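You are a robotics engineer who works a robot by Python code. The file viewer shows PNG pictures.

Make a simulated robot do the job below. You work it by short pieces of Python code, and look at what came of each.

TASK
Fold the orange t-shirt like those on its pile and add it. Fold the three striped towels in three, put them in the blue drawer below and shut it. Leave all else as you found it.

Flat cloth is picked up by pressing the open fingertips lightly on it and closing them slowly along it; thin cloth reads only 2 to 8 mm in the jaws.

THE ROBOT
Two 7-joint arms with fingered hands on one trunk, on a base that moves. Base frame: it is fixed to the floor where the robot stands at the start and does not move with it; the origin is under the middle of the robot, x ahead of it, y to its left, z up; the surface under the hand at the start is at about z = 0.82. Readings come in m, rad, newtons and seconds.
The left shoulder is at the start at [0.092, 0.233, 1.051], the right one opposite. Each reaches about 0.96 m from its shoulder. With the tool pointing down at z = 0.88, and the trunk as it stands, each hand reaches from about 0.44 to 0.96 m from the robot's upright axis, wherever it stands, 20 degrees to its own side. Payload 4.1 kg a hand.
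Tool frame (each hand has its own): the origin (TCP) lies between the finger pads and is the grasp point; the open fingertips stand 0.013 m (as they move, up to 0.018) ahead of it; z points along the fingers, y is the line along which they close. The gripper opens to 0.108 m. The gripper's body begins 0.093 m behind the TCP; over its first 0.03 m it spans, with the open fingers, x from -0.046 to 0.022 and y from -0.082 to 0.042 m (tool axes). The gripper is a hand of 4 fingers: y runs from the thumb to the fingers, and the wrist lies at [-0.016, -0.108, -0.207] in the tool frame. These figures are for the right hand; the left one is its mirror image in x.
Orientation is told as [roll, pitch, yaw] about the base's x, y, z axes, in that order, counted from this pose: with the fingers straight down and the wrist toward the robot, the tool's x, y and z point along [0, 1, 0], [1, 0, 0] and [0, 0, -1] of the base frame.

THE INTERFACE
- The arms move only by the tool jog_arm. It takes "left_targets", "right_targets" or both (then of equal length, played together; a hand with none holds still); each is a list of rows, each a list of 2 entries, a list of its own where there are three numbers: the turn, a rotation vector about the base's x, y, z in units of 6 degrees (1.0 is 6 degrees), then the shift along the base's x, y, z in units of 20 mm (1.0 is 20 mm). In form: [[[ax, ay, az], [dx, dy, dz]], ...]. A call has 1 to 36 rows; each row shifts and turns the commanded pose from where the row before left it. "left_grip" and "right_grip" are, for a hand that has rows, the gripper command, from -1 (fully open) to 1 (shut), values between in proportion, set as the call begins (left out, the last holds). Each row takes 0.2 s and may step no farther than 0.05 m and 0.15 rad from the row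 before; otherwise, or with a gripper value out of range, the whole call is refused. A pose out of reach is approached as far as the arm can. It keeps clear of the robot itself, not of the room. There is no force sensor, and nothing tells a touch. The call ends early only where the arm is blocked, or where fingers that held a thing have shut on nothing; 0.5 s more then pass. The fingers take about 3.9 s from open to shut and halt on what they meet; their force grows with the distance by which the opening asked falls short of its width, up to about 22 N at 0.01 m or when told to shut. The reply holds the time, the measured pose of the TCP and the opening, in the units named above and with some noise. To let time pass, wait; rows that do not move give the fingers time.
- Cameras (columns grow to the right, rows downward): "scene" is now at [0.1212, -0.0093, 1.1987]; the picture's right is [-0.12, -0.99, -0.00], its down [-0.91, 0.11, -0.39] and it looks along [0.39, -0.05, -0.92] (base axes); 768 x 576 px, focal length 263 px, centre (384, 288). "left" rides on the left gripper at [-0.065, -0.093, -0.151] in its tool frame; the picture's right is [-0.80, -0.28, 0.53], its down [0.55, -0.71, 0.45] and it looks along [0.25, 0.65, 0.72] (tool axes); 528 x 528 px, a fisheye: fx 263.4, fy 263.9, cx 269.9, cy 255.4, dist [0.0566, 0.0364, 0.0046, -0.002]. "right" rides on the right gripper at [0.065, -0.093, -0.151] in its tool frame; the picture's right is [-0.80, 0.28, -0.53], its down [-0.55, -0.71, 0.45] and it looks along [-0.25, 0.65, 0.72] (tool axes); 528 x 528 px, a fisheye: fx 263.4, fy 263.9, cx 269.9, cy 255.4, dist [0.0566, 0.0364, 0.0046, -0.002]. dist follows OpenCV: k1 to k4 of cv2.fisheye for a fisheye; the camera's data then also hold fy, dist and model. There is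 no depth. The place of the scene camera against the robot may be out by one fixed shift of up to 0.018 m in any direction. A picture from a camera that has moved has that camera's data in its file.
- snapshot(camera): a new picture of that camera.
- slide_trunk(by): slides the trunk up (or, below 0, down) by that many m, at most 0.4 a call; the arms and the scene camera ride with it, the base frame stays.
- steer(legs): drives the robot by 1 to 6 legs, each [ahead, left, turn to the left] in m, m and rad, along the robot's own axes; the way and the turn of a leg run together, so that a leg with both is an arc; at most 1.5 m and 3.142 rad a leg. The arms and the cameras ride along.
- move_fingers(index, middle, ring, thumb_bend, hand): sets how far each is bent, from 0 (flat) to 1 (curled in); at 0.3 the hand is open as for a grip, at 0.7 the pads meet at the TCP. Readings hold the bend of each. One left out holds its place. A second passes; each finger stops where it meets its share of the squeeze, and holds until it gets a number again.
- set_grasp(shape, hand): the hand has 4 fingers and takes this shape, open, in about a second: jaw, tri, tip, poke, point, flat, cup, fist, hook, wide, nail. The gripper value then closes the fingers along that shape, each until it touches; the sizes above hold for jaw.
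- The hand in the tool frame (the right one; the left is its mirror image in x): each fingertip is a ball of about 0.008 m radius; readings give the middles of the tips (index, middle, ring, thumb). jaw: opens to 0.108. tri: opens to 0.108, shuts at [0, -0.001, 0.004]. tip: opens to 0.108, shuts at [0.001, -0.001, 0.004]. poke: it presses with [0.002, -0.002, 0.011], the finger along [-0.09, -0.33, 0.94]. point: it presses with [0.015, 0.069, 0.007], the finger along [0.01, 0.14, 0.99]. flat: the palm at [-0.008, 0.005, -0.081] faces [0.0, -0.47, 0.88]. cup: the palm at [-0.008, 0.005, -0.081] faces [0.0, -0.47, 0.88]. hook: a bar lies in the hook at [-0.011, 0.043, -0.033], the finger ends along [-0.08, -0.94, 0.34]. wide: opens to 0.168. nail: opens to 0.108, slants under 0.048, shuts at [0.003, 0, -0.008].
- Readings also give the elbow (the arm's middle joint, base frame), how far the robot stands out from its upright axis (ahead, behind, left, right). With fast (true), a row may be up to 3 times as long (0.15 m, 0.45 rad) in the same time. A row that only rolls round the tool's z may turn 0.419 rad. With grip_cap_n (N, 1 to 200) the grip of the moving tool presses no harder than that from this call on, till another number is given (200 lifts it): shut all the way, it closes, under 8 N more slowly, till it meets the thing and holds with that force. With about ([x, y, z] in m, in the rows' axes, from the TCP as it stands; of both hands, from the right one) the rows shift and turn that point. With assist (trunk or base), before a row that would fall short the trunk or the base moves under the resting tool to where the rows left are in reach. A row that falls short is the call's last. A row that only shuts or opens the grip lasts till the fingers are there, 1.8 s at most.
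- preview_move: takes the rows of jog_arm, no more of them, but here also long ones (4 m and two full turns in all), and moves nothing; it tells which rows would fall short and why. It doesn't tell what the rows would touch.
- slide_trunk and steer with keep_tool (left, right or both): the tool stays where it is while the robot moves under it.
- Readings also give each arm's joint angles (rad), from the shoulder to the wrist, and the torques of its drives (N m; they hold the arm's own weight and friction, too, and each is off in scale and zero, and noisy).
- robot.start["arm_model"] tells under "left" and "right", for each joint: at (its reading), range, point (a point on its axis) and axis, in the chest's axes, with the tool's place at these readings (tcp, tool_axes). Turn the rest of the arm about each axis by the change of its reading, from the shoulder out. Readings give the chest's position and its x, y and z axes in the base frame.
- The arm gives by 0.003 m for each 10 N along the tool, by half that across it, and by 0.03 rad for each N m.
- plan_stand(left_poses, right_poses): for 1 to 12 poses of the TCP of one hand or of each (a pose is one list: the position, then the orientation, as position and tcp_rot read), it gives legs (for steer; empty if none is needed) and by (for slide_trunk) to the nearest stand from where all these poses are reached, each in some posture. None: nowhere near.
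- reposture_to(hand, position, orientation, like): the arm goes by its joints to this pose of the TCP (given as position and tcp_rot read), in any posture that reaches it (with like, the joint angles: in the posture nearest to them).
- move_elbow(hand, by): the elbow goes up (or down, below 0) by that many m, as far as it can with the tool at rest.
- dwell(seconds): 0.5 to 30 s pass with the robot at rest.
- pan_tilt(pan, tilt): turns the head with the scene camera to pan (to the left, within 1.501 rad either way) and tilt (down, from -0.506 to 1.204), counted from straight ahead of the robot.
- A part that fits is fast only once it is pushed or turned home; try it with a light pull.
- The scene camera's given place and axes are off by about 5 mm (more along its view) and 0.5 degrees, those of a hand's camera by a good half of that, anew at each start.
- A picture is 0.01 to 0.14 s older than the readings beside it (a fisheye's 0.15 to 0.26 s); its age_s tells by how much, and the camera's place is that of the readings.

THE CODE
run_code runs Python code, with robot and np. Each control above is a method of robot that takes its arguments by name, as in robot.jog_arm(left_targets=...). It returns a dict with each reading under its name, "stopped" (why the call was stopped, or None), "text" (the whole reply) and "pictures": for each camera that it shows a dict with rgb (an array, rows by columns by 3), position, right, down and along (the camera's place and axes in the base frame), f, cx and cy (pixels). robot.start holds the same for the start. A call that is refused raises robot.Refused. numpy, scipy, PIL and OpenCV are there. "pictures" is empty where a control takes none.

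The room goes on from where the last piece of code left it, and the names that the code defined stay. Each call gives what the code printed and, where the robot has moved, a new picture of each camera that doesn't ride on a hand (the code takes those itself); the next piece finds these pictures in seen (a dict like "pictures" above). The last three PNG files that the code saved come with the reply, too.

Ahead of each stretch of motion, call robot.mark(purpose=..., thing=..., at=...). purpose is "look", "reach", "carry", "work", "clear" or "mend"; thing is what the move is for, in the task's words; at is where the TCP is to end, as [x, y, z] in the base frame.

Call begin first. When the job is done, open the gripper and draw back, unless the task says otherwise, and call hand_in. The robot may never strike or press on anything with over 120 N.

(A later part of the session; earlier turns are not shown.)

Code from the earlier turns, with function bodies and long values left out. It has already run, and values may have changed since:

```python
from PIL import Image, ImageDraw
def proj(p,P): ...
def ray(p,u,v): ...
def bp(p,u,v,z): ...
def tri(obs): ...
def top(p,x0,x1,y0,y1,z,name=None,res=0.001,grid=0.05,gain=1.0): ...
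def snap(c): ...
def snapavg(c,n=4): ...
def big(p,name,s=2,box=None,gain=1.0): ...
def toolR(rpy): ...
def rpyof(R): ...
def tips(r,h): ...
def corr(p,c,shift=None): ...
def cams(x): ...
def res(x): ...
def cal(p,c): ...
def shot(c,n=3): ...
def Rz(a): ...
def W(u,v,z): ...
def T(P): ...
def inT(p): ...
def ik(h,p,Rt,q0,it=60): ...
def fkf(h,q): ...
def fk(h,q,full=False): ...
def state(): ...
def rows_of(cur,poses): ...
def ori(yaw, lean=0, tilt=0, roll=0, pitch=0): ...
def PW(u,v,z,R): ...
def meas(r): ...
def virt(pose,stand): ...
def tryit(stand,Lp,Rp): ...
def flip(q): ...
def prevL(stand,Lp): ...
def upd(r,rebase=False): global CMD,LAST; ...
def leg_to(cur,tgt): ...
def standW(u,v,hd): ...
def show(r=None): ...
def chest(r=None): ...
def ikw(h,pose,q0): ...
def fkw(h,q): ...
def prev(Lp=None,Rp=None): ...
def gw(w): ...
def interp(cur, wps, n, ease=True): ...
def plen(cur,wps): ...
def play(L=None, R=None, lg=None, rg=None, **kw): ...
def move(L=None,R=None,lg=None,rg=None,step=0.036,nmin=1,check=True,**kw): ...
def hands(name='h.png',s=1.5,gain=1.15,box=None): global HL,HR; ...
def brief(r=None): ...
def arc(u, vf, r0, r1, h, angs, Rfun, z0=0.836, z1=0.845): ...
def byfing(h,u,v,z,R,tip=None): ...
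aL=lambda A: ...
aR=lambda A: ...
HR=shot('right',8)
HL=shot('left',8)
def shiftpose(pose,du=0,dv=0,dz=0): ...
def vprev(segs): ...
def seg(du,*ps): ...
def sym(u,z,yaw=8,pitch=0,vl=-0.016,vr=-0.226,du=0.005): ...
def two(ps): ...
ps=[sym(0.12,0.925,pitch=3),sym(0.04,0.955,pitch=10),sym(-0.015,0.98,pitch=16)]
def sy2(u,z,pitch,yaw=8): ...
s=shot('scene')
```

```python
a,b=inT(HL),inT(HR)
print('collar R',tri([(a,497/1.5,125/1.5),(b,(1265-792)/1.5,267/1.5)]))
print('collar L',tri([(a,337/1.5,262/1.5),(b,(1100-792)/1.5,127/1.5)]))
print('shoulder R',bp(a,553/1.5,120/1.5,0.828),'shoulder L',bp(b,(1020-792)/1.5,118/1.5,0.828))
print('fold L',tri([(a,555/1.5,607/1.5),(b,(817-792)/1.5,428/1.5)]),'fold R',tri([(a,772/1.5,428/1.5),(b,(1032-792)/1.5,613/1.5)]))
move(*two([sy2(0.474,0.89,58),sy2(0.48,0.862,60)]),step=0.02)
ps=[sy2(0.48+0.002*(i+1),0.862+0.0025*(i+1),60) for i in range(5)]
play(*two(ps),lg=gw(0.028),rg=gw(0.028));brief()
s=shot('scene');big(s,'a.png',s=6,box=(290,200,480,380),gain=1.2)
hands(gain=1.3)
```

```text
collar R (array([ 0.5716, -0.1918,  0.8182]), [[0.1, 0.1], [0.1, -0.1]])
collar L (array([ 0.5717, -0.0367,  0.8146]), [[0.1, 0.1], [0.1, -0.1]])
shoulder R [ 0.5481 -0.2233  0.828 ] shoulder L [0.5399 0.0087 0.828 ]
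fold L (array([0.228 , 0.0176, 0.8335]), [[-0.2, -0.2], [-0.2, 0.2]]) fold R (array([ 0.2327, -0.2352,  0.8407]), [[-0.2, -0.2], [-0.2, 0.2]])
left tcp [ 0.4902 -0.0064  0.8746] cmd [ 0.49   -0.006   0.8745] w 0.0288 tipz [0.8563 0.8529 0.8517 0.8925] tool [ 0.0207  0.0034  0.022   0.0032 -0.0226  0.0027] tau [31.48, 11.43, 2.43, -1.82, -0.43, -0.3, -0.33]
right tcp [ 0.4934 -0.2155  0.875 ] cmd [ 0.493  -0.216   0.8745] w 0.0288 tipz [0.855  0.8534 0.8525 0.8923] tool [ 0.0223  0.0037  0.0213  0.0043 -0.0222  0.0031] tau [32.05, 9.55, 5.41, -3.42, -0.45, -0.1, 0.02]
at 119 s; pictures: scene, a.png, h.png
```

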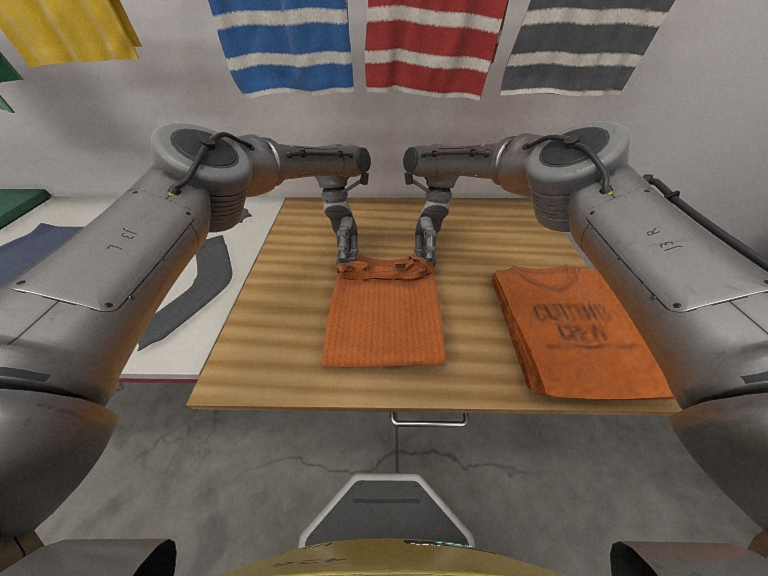

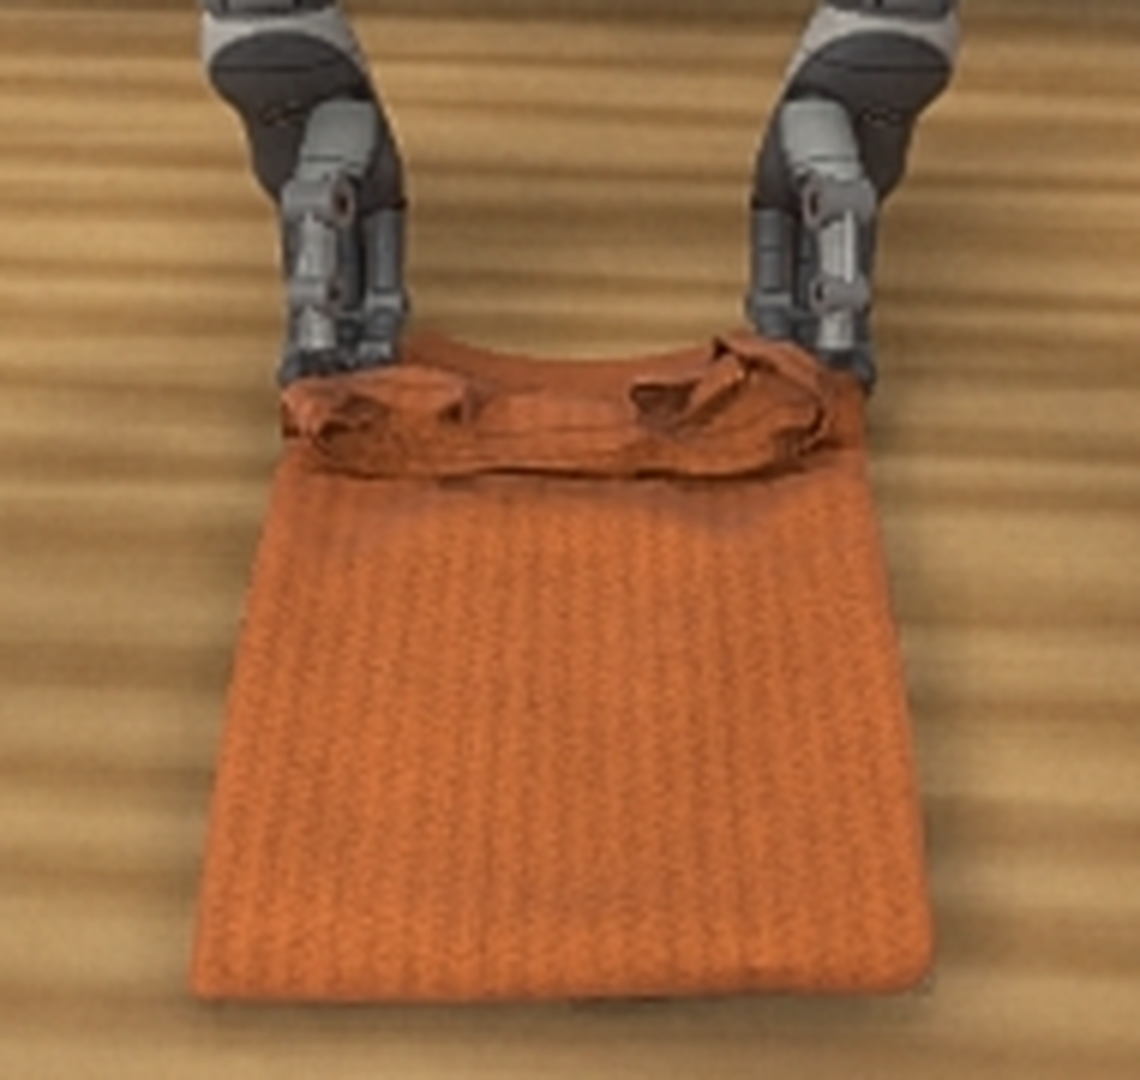

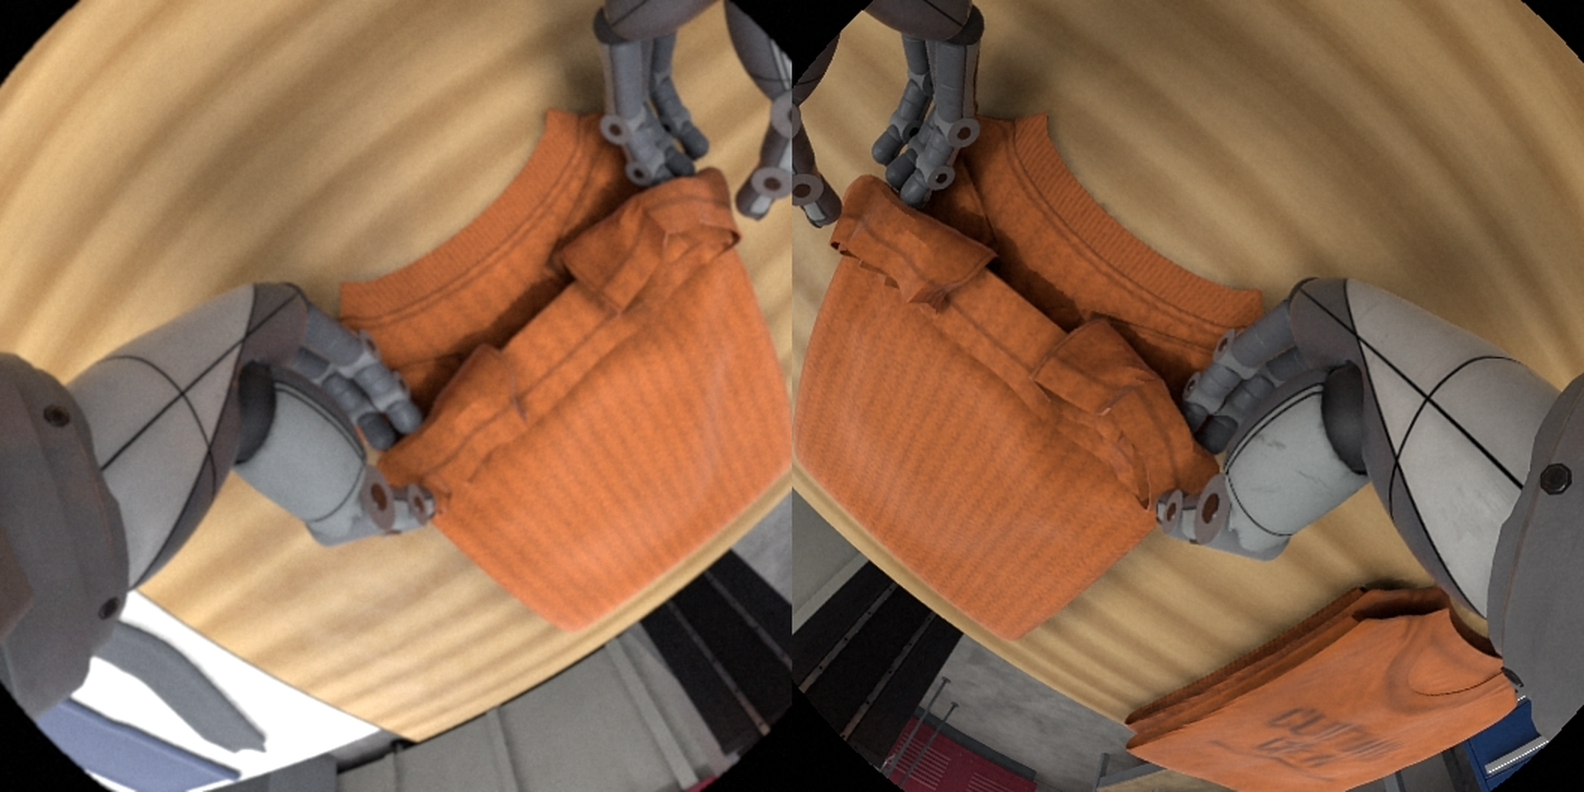

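```python
a,b,c=inT(s),inT(HL),inT(HR)
print('flap corner R',tri([(a,290+632/6,200+388/6),(b,620/1.5,314/1.5),(c,(1035-792)/1.5,378/1.5)]))
for z in(0.845,0.86): print(bp(a,385,279,z),bp(a,343,272,z),bp(a,425,274,z))
def bytip(u,v,z,R,t): return PW(*(np.array([u,v,z])-R@np.array(t)),R)
def th(u,z,pitch,w=0.043): return bytip(u,-0.022,z,ori(-8,pitch=pitch),[0.004,-w,0.003]),bytip(u,-0.20,z,ori(8,pitch=pitch),[-0.004,-w,0.003])
robot.mark(purpose='work',thing='orange t-shirt',at=th(0.56,0.87,-18)[0][0].tolist())
ps=[sy2(0.505,0.90,50),sy2(0.49,0.915,20),th(0.405,0.885,-14),th(0.395,0.862,-18),th(0.41,0.852,-18)]
ps2=[th(0.49,0.852,-18),th(0.555,0.846,-18),th(0.57,0.875,-18)]
print(prev(*two(ps+ps2)))
move(*two(ps),lg=gw(0.07),rg=gw(0.07),step=0.034)
hands(gain=1.3)
```

```text
flap corner R (array([ 0.4767, -0.135 ,  0.8726]), [[-0.4, 0.5], [2.0, -3.8], [-2.6, -0.8]])
[ 0.4533 -0.1095  0.845 ] [0.4776 0.0032 0.845 ] [ 0.4724 -0.2155  0.845 ]
[ 0.4393 -0.1096  0.86  ] [ 0.463  -0.0003  0.86  ] [ 0.458  -0.2125  0.86  ]
every row is in reach
at 123 s; pictures: scene, h.png
```

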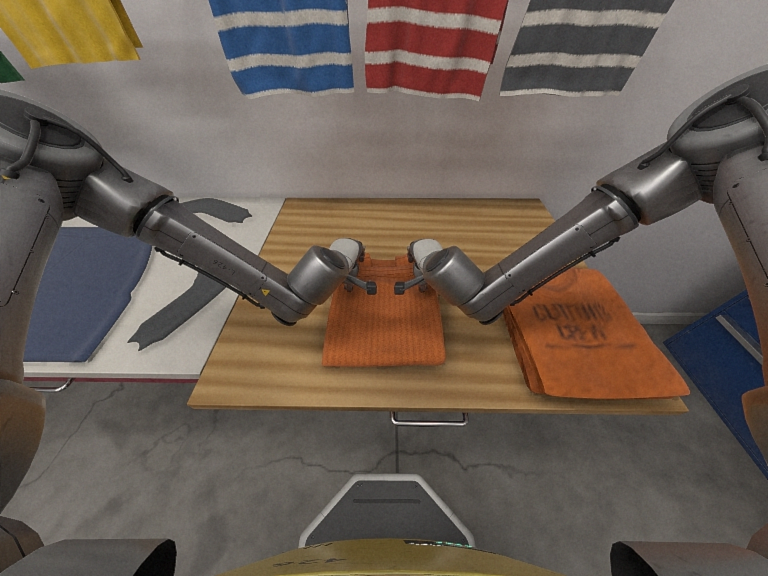

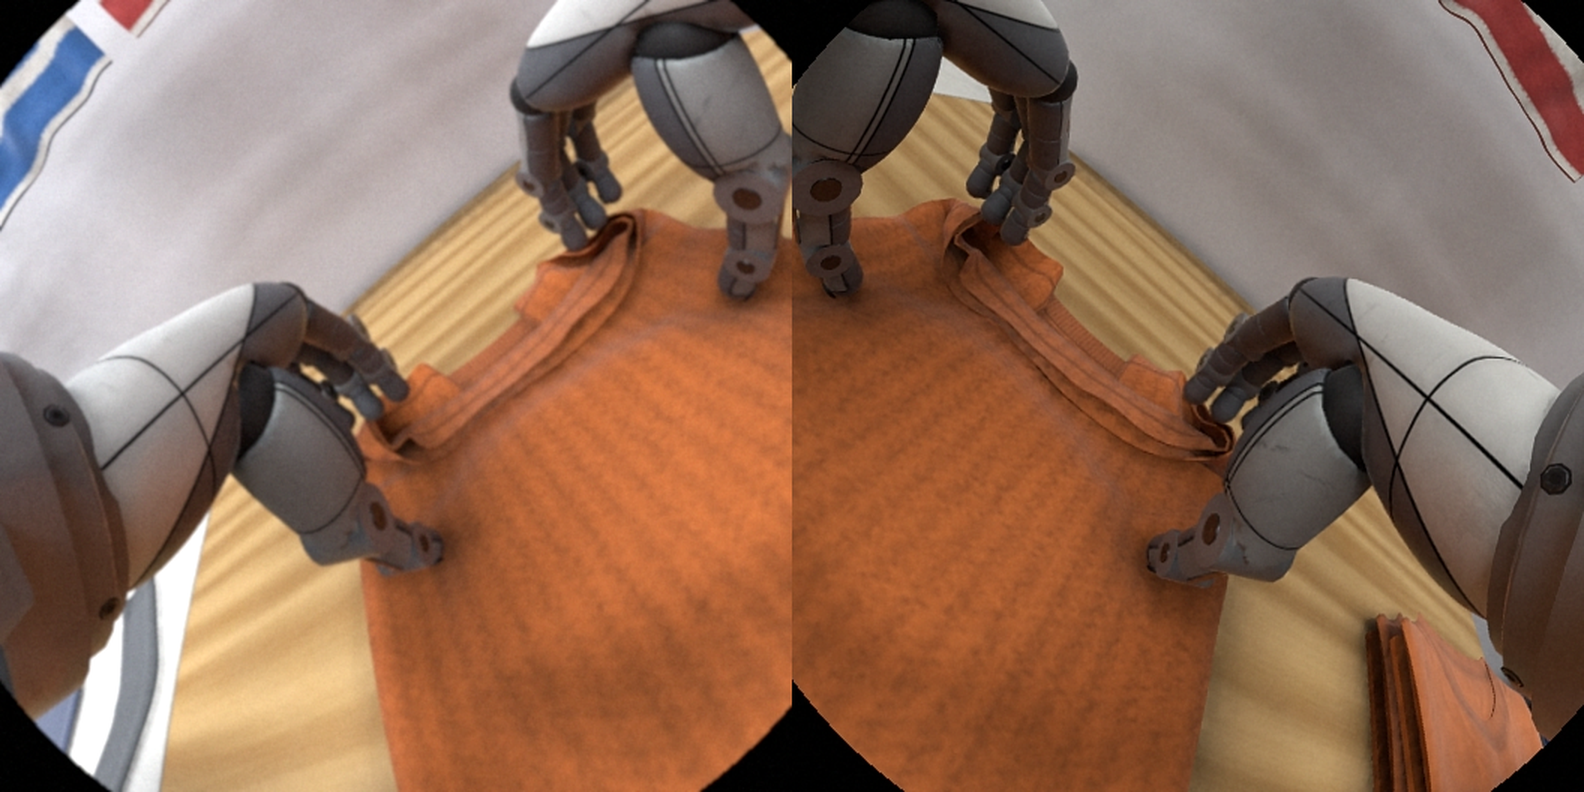

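```python
ps2=[th(0.44,0.856,-18),th(0.50,0.856,-18),th(0.555,0.85,-18),th(0.57,0.885,-12)]
move(*two(ps2),step=0.02)
hands(gain=1.3);s=shot('scene');big(s,'a.png',s=6,box=(290,200,480,380),gain=1.2)
```

```text
at 126 s; pictures: scene, h.png, a.png
```

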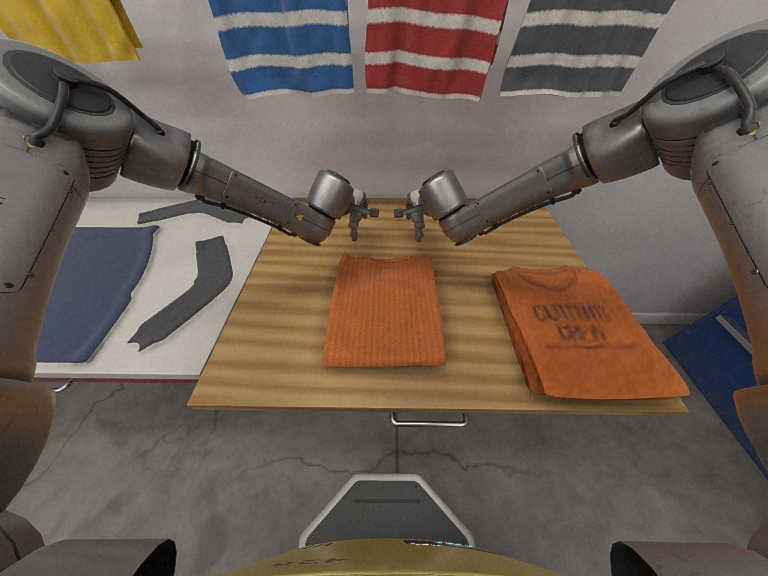

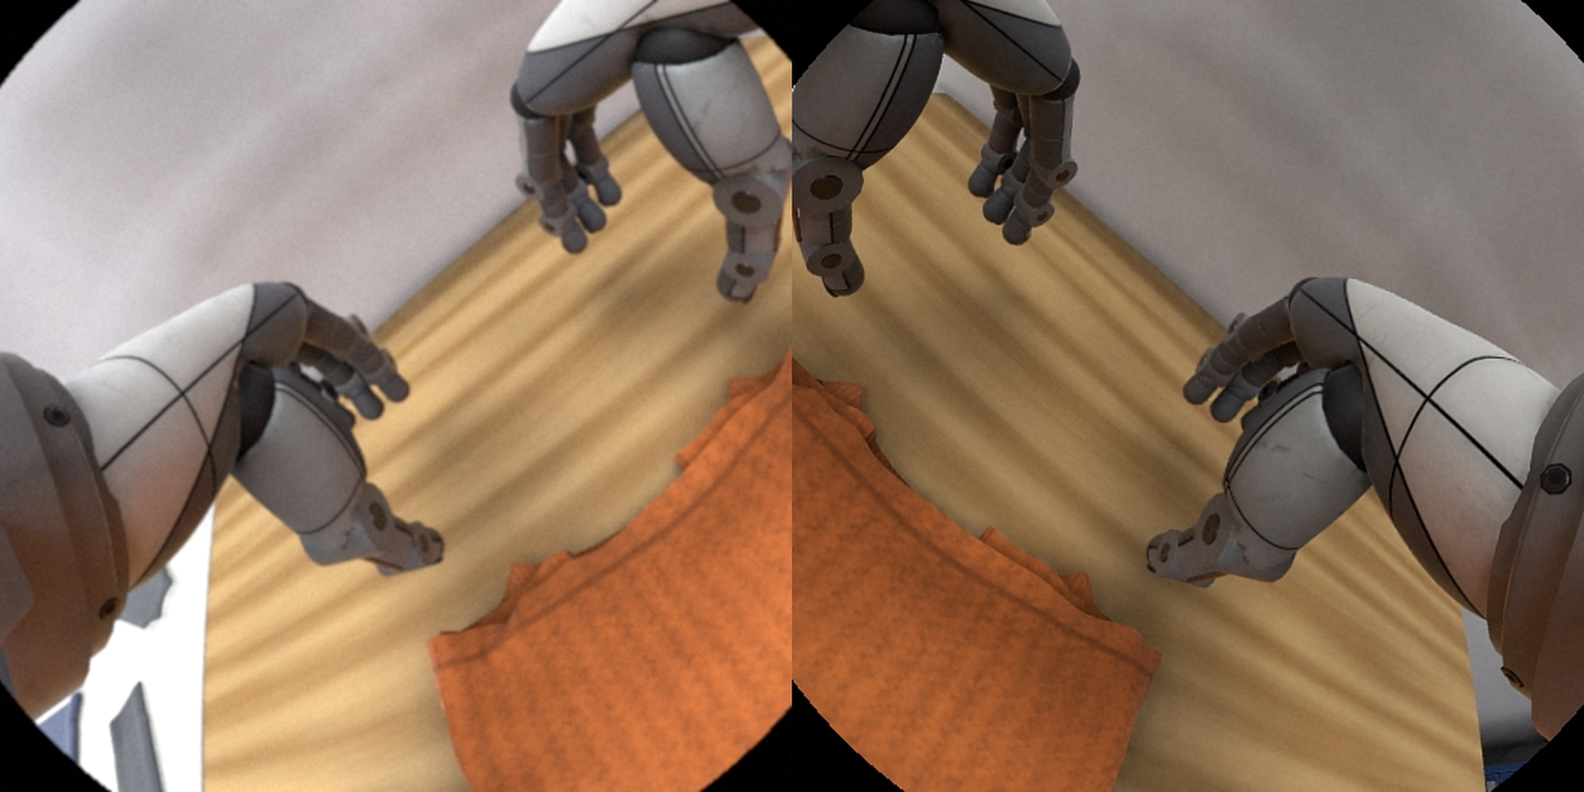

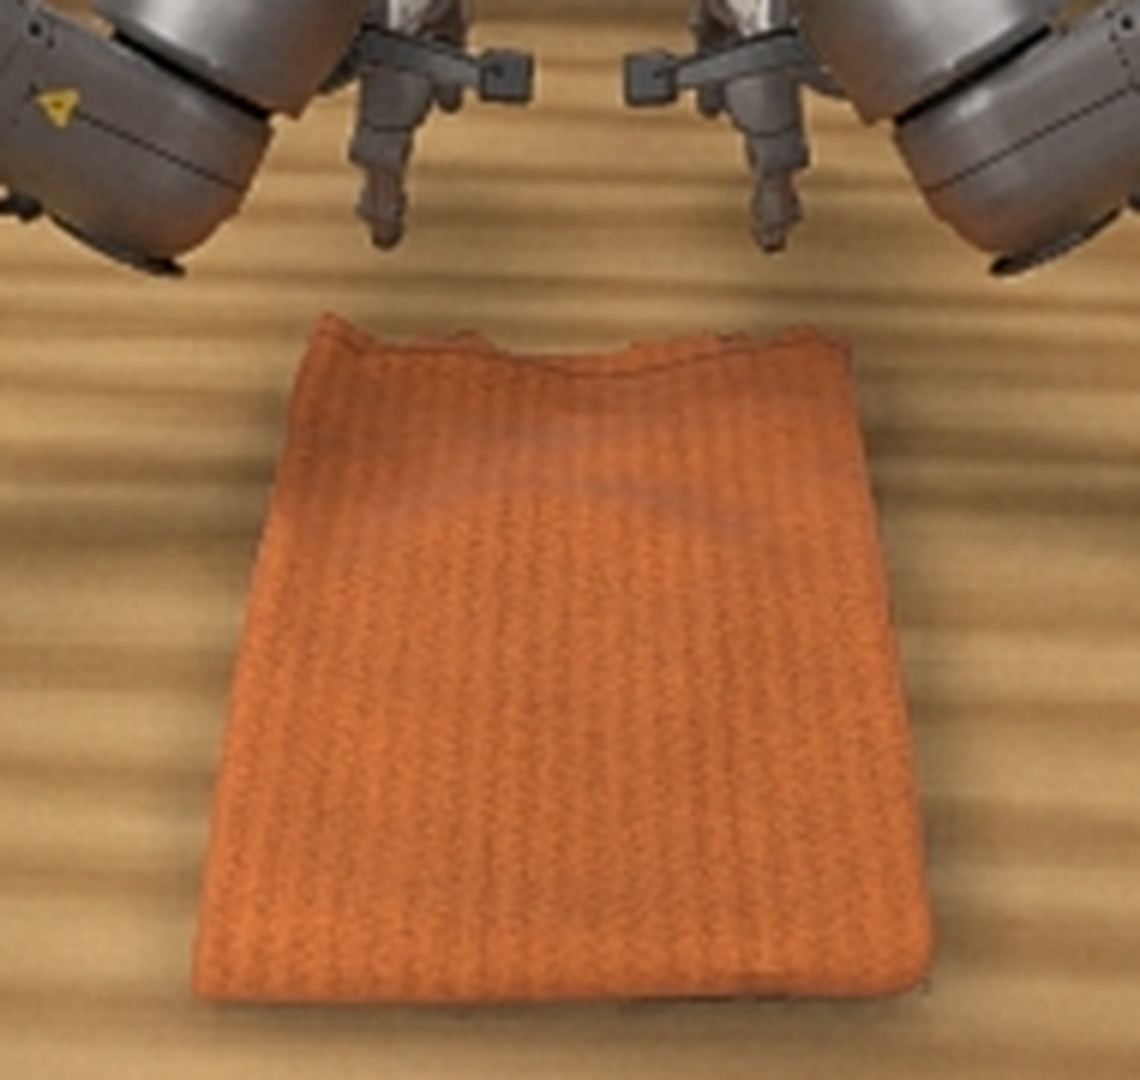

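```python
s=shot('scene',6);top(inT(s),0.1,0.7,-0.72,0.15,0.835,'t2.png',res=0.0007,gain=1.2,grid=0.02)
def pr(nearR,v,z,roll,du=0,un=0.255,uf=0.51,rollL=None,yl=-90,yr=90):
    rl=roll if rollL is None else rollL
    return PW((uf if nearR else un)+du,v,z,ori(yl,roll=rl)),PW((un if nearR else uf)+du,v,z,ori(yr,roll=roll))
def seg2(du,dv,*ps): return (du,dv,[p[0] for p in ps],[p[1] for p in ps])
for nr in(True,False):
    mid=(PW(0.58,0.03,0.92,ori(-50)),PW(0.42,-0.15,0.93,ori(50))) if nr else (PW(0.42,0.08,0.92,ori(-50)),PW(0.6,-0.15,0.93,ori(50)))
    for dv in(-0.2,-0.35,-0.45):
        print(nr,dv,vprev([seg2(0,0,mid,pr(nr,0.01,0.88,-12),pr(nr,0.0,0.835,-24),pr(nr,-0.06,0.98,-10),pr(nr,-0.15,1.08,5),pr(nr,-0.19,1.11,10)),seg2(-0.06,dv,pr(nr,-0.19+dv,1.11,10,-0.06),pr(nr,-0.42,1.09,15,-0.06),pr(nr,-0.57,1.02,35,-0.06),pr(nr,-0.645,0.89,55,-0.06))]))
```

```text
True -0.2 left hand would fall short: row 9, 10 (row 9: the arm is stretched; short by 0.091 m and 0.192 rad; no clear posture reaches the last pose from here; it does with the base 0.212 m ahead and -0.212 to the left and the trunk moved by 0.15; with assist the robot looks for a place from which the rows are in reach)
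True -0.35 left hand would fall short: row 10 (row 10: the arm is stretched; short by 0.115 m and 0.262 rad; no clear posture reaches the last pose from here; it does with the base 0.141 m ahead and -0.141 to the left and the trunk moved by 0.15; with assist the robot looks for a place from which the rows are in reach)
True -0.45 left hand would fall short: row 10 (row 10: the arm would meet the robot's body; short by 0.017 m and 0.035 rad; no clear posture reaches the last pose from here; it does with the base 0.071 m ahead and -0.071 to the left and the trunk moved by 0.15; with assist the robot looks for a place from which the rows are in reach)
False -0.2 left hand would fall short: row 10 (row 10: the arm would meet the robot's body; short by 0.131 m and 0.297 rad; no clear posture reaches the last pose from here; it does with the base 0.0 m ahead and -0.2 to the left; with assist the robot looks for a place from which the rows are in reach)
False -0.35 every row is in reach
False -0.45 every row is in reach
at 126 s; pictures: scene, t2.png
```

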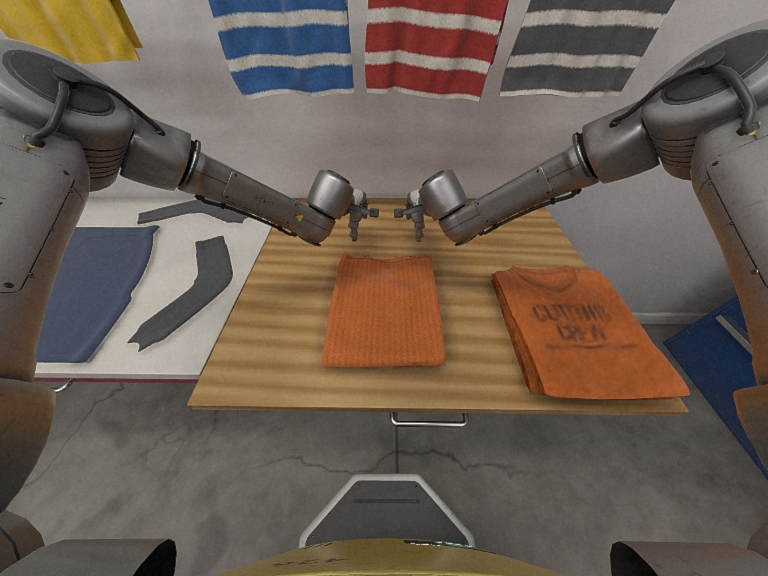

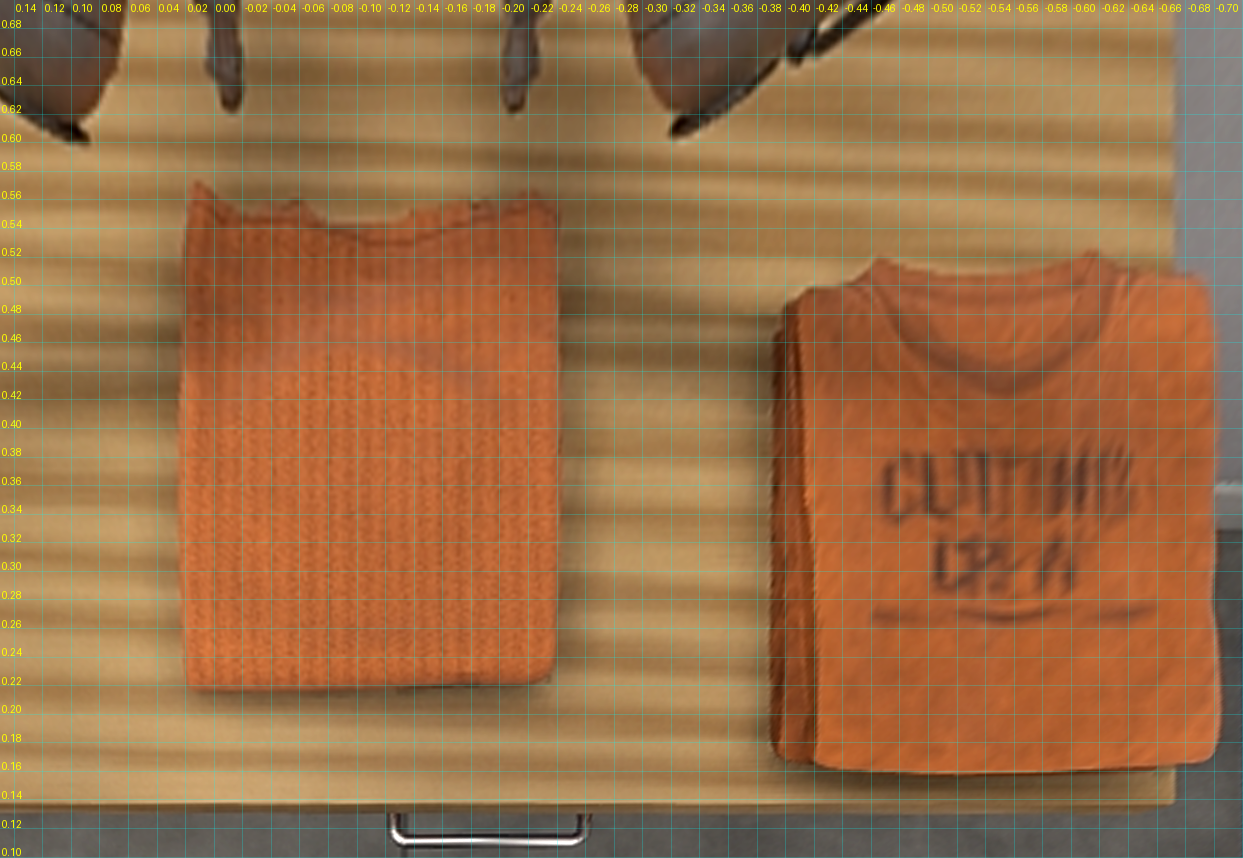

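```python
robot.mark(purpose='reach',thing='orange t-shirt',at=W(0.255,0.01,0.84).tolist())
L=[PW(0.5,0.06,0.93,ori(-35,pitch=-5)),PW(0.32,0.05,0.92,ori(-78,roll=-8)),PW(0.255,0.012,0.89,ori(-90,roll=-12)),PW(0.255,0.012,0.872,ori(-90,roll=-12))]
R=[PW(0.60,-0.17,0.93,ori(35,pitch=-5)),PW(0.54,-0.05,0.92,ori(78,roll=-8)),PW(0.495,0.012,0.89,ori(90,roll=-12)),PW(0.495,0.012,0.872,ori(90,roll=-12))]
move(L,R,lg=gw(0.042),rg=gw(0.042),step=0.034)
show();hands(gain=1.3)
I=Image.new('RGB',(1250,1000));I.paste(top(inT(HL),0.18,0.58,-0.15,0.1,0.835,res=0.0004,grid=0.02,gain=1.3),(0,0));I.paste(top(inT(HR),0.18,0.58,-0.15,0.1,0.835,res=0.0004,grid=0.02,gain=1.3),(625,0));I.save('t1.png')
```

```text
t 129.5 base [-0.17  -0.124] 0.6 chest z 1.152
left tcp [0.2541 0.0124 0.8731] cmd [0.255 0.012 0.872] rpy [  0.1 -11.8 -90. ] w 0.043 bend [0.54, 0.55, 0.55, 0.54]
   tips [[0.2451, -0.0165, 0.8752], [0.2643, -0.0159, 0.8748], [0.2808, -0.016, 0.8785], [0.2552, 0.0399, 0.8651]] 
   q [1.639, 1.271, -2.276, 2.274, 0.051, 0.176, 1.007] tau [17.73, 5.08, 3.33, 2.0, -0.15, 0.85, -0.2]
right tcp [0.494  0.0131 0.8734] cmd [0.495 0.012 0.872] rpy [ 0. 12. 90.] w 0.0434 bend [0.55, 0.54, 0.54, 0.53]
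   tips [[0.4861, 0.0393, 0.8642], [0.5036, 0.0407, 0.8631], [0.5223, 0.0425, 0.8674], [0.4961, -0.0155, 0.8763]] 
   q [1.847, 0.225, -2.306, 0.974, -0.105, 0.742, 1.909] tau [29.91, 10.1, 4.72, -5.53, 1.17, 0.17, 0.02]
at 129 s; pictures: scene, h.png, t1.png
```

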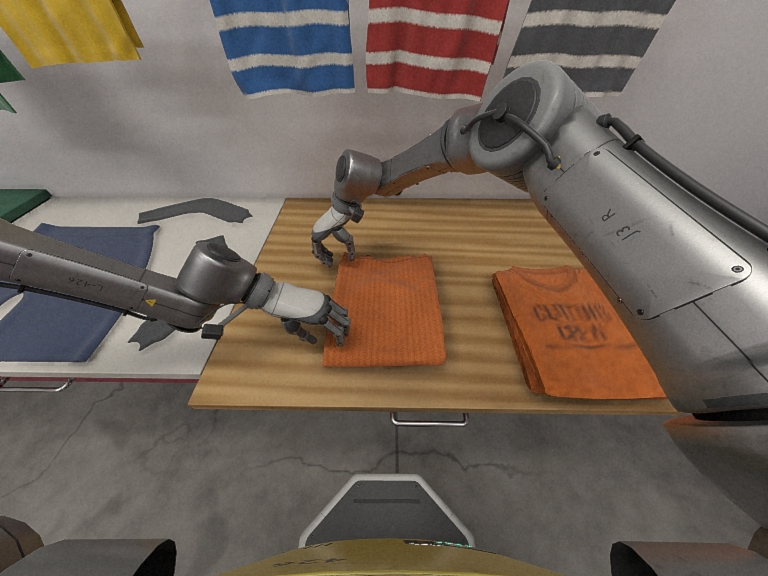

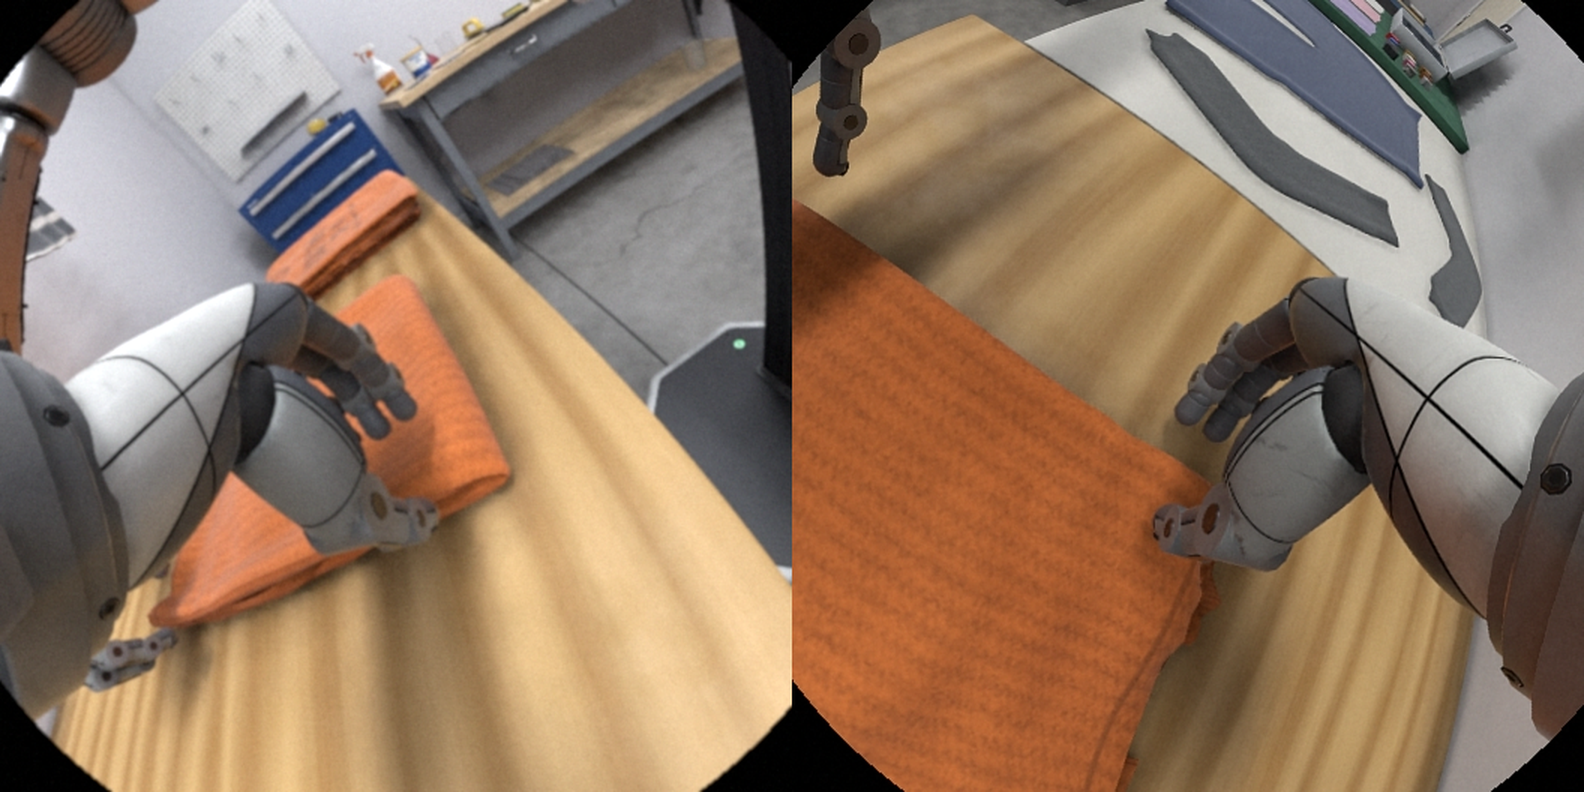

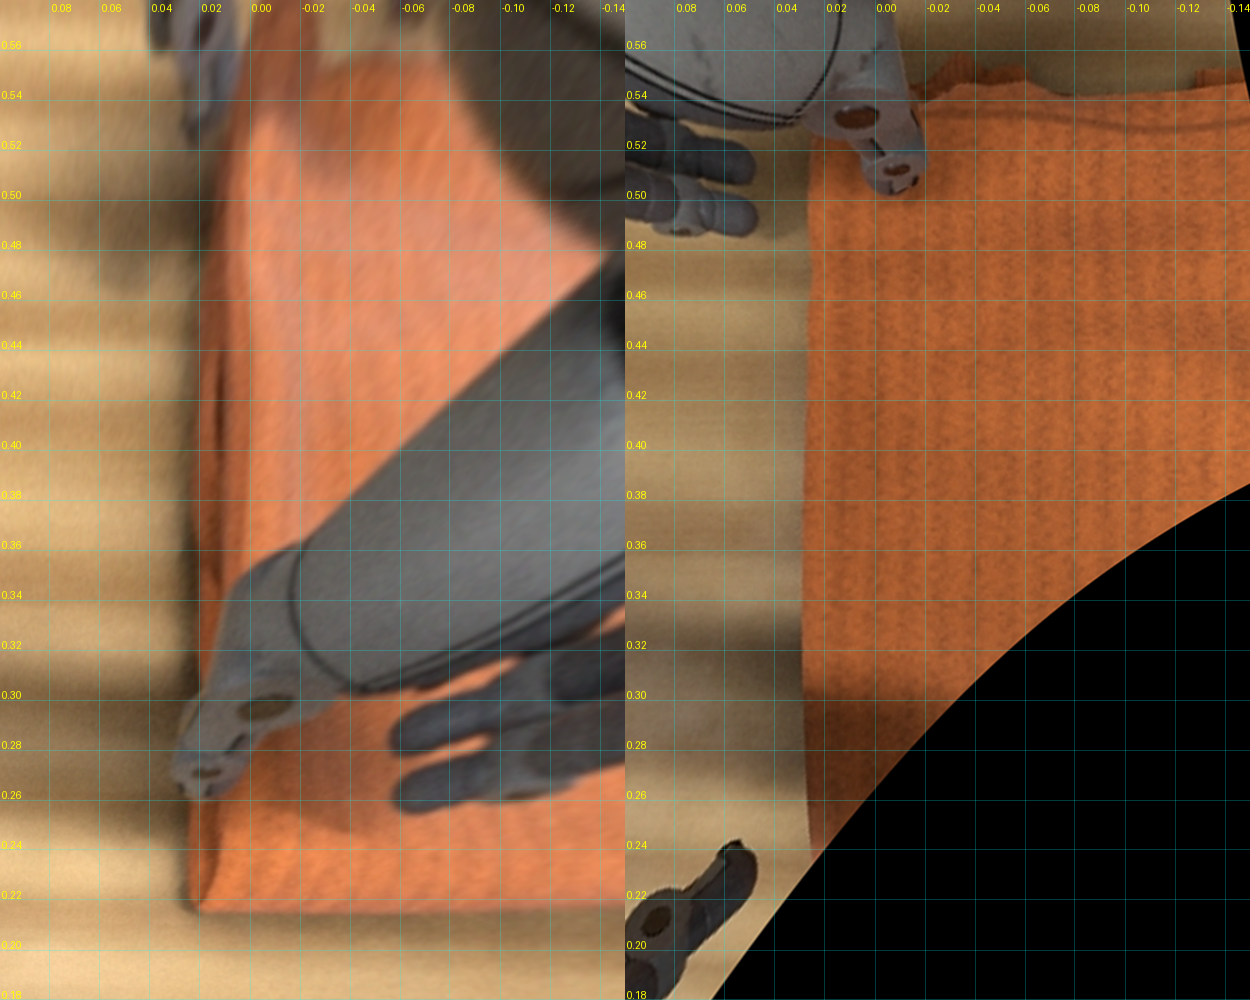

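```python
def edgepinch(u,vin,D,zo,zi,yaw):
    ro=-np.degrees(np.arcsin((zi-zo)/D)); R=ori(yaw,roll=ro)
    mid=np.array([u,vin+0.5*np.sqrt(D*D-(zi-zo)**2),(zi+zo)/2])
    return PW(*(mid-R@np.array([0,0,0.004])),R)
move(L=[edgepinch(0.252,-0.018,0.058,0.8255,0.836,-90)],R=[edgepinch(0.49,-0.024,0.058,0.8255,0.836,90)],nmin=5);brief()
hands(gain=1.3)
```

```text
left tcp [0.2519 0.0121 0.8379] cmd [0.252  0.0112 0.8347] w 0.0432 tipz [0.8393 0.8389 0.8425 0.8306] tool [ 0.0287  0.0038  0.028   0.0041 -0.0286  0.0022] tau [15.35, 2.63, 1.56, 3.06, -0.23, 0.57, -0.13]
right tcp [0.49   0.0066 0.8378] cmd [0.49   0.0052 0.8347] w 0.0437 tipz [0.8294 0.8282 0.8326 0.8399] tool [ 0.0276  0.0035  0.0292  0.0043 -0.0285  0.0031] tau [26.18, 9.6, 4.35, -3.3, 0.53, 0.48, -0.05]
at 131 s; pictures: scene, h.png
```

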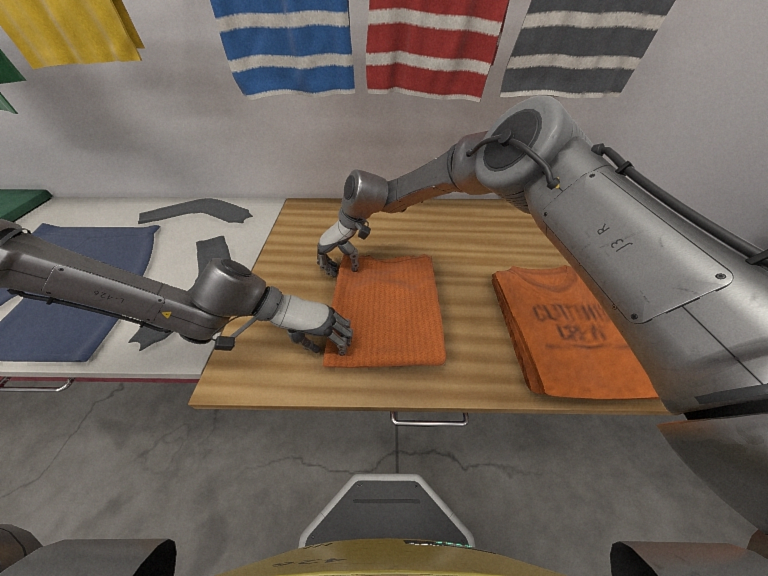

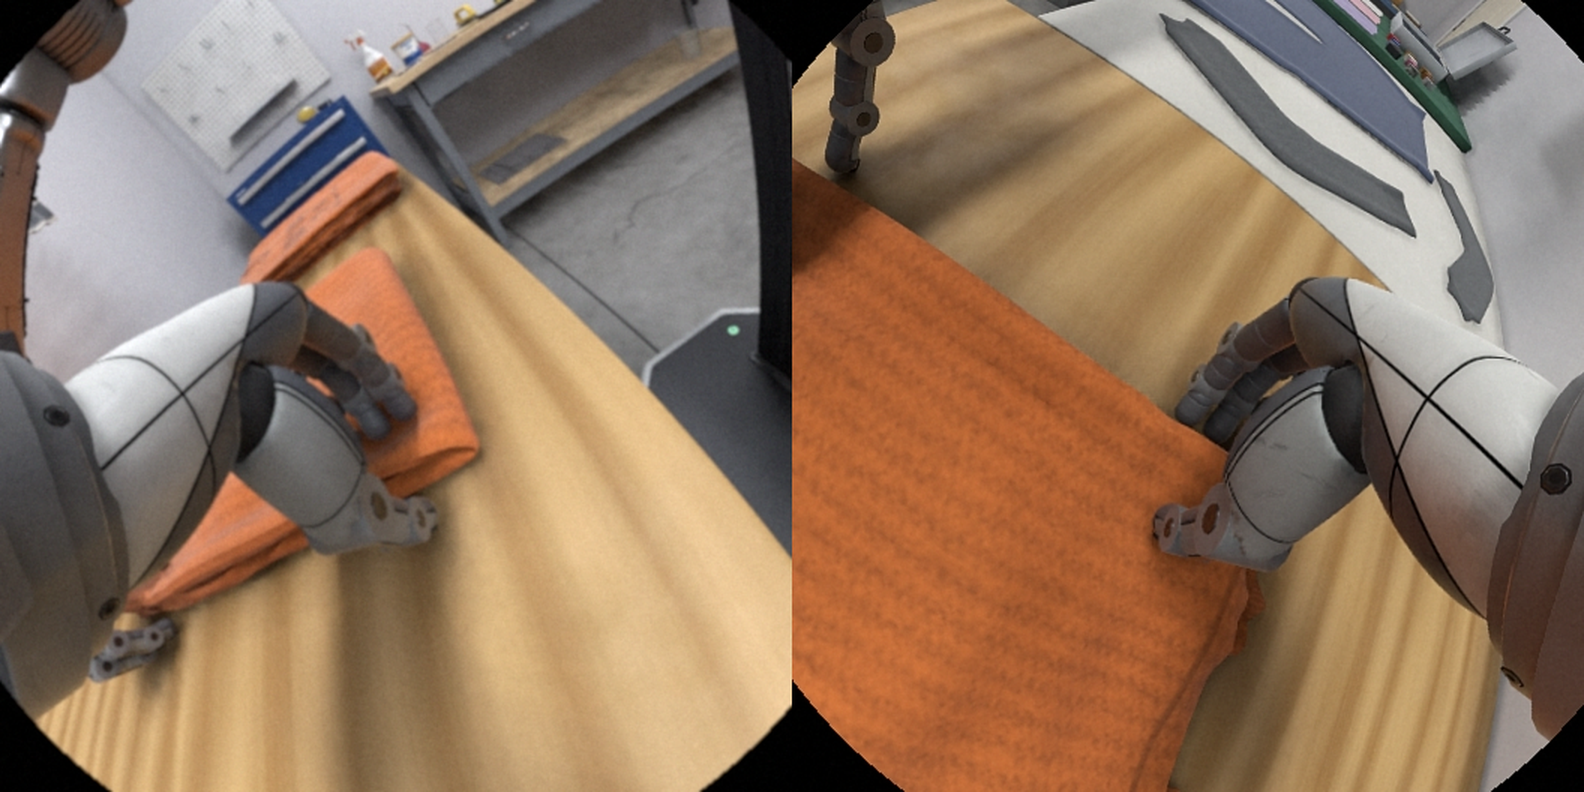

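```python
robot.mark(purpose='carry',thing='orange t-shirt',at=W(0.192,-0.645,0.89).tolist())
Ds=[0.053,0.0475,0.042,0.0365,0.031,0.028,0.027,0.027]
L=[edgepinch(0.252,-0.018,D,0.8248,0.8372,-90) for D in Ds];R=[edgepinch(0.49,-0.024,D,0.8255,0.8375,90) for D in Ds]
print(prev(L,R))
play(L,R,lg=1,rg=1);brief()
hands(gain=1.3);big(HL,'b.png',s=4,box=(30,200,400,480),gain=1.4)
s=shot('scene');big(s,'a.png',s=6,box=(270,200,480,380),gain=1.2)
```

```text
every row is in reach
OFF left [-0.0006  0.0012  0.0046] 0.003
left tcp [ 0.2514 -0.003   0.8392] cmd [ 0.252  -0.0042  0.8346] w 0.0 tipz [0.8374 0.8378 0.8397 0.8308] tool [ 0.0058  0.005   0.0065  0.005  -0.0131  0.0027] tau [14.16, 9.27, 2.11, 2.46, -0.28, -0.07, -0.31]
right tcp [ 0.489  -0.009   0.8372] cmd [ 0.49   -0.0101  0.8351] w 0.0 tipz [0.8302 0.8298 0.8352 0.8404] tool [ 0.0055  0.0051  0.0041  0.0062 -0.0181  0.0054] tau [28.61, 9.84, 4.02, -5.15, 0.85, 0.19, 0.0]
at 135 s; pictures: scene, h.png, b.png, a.png
```

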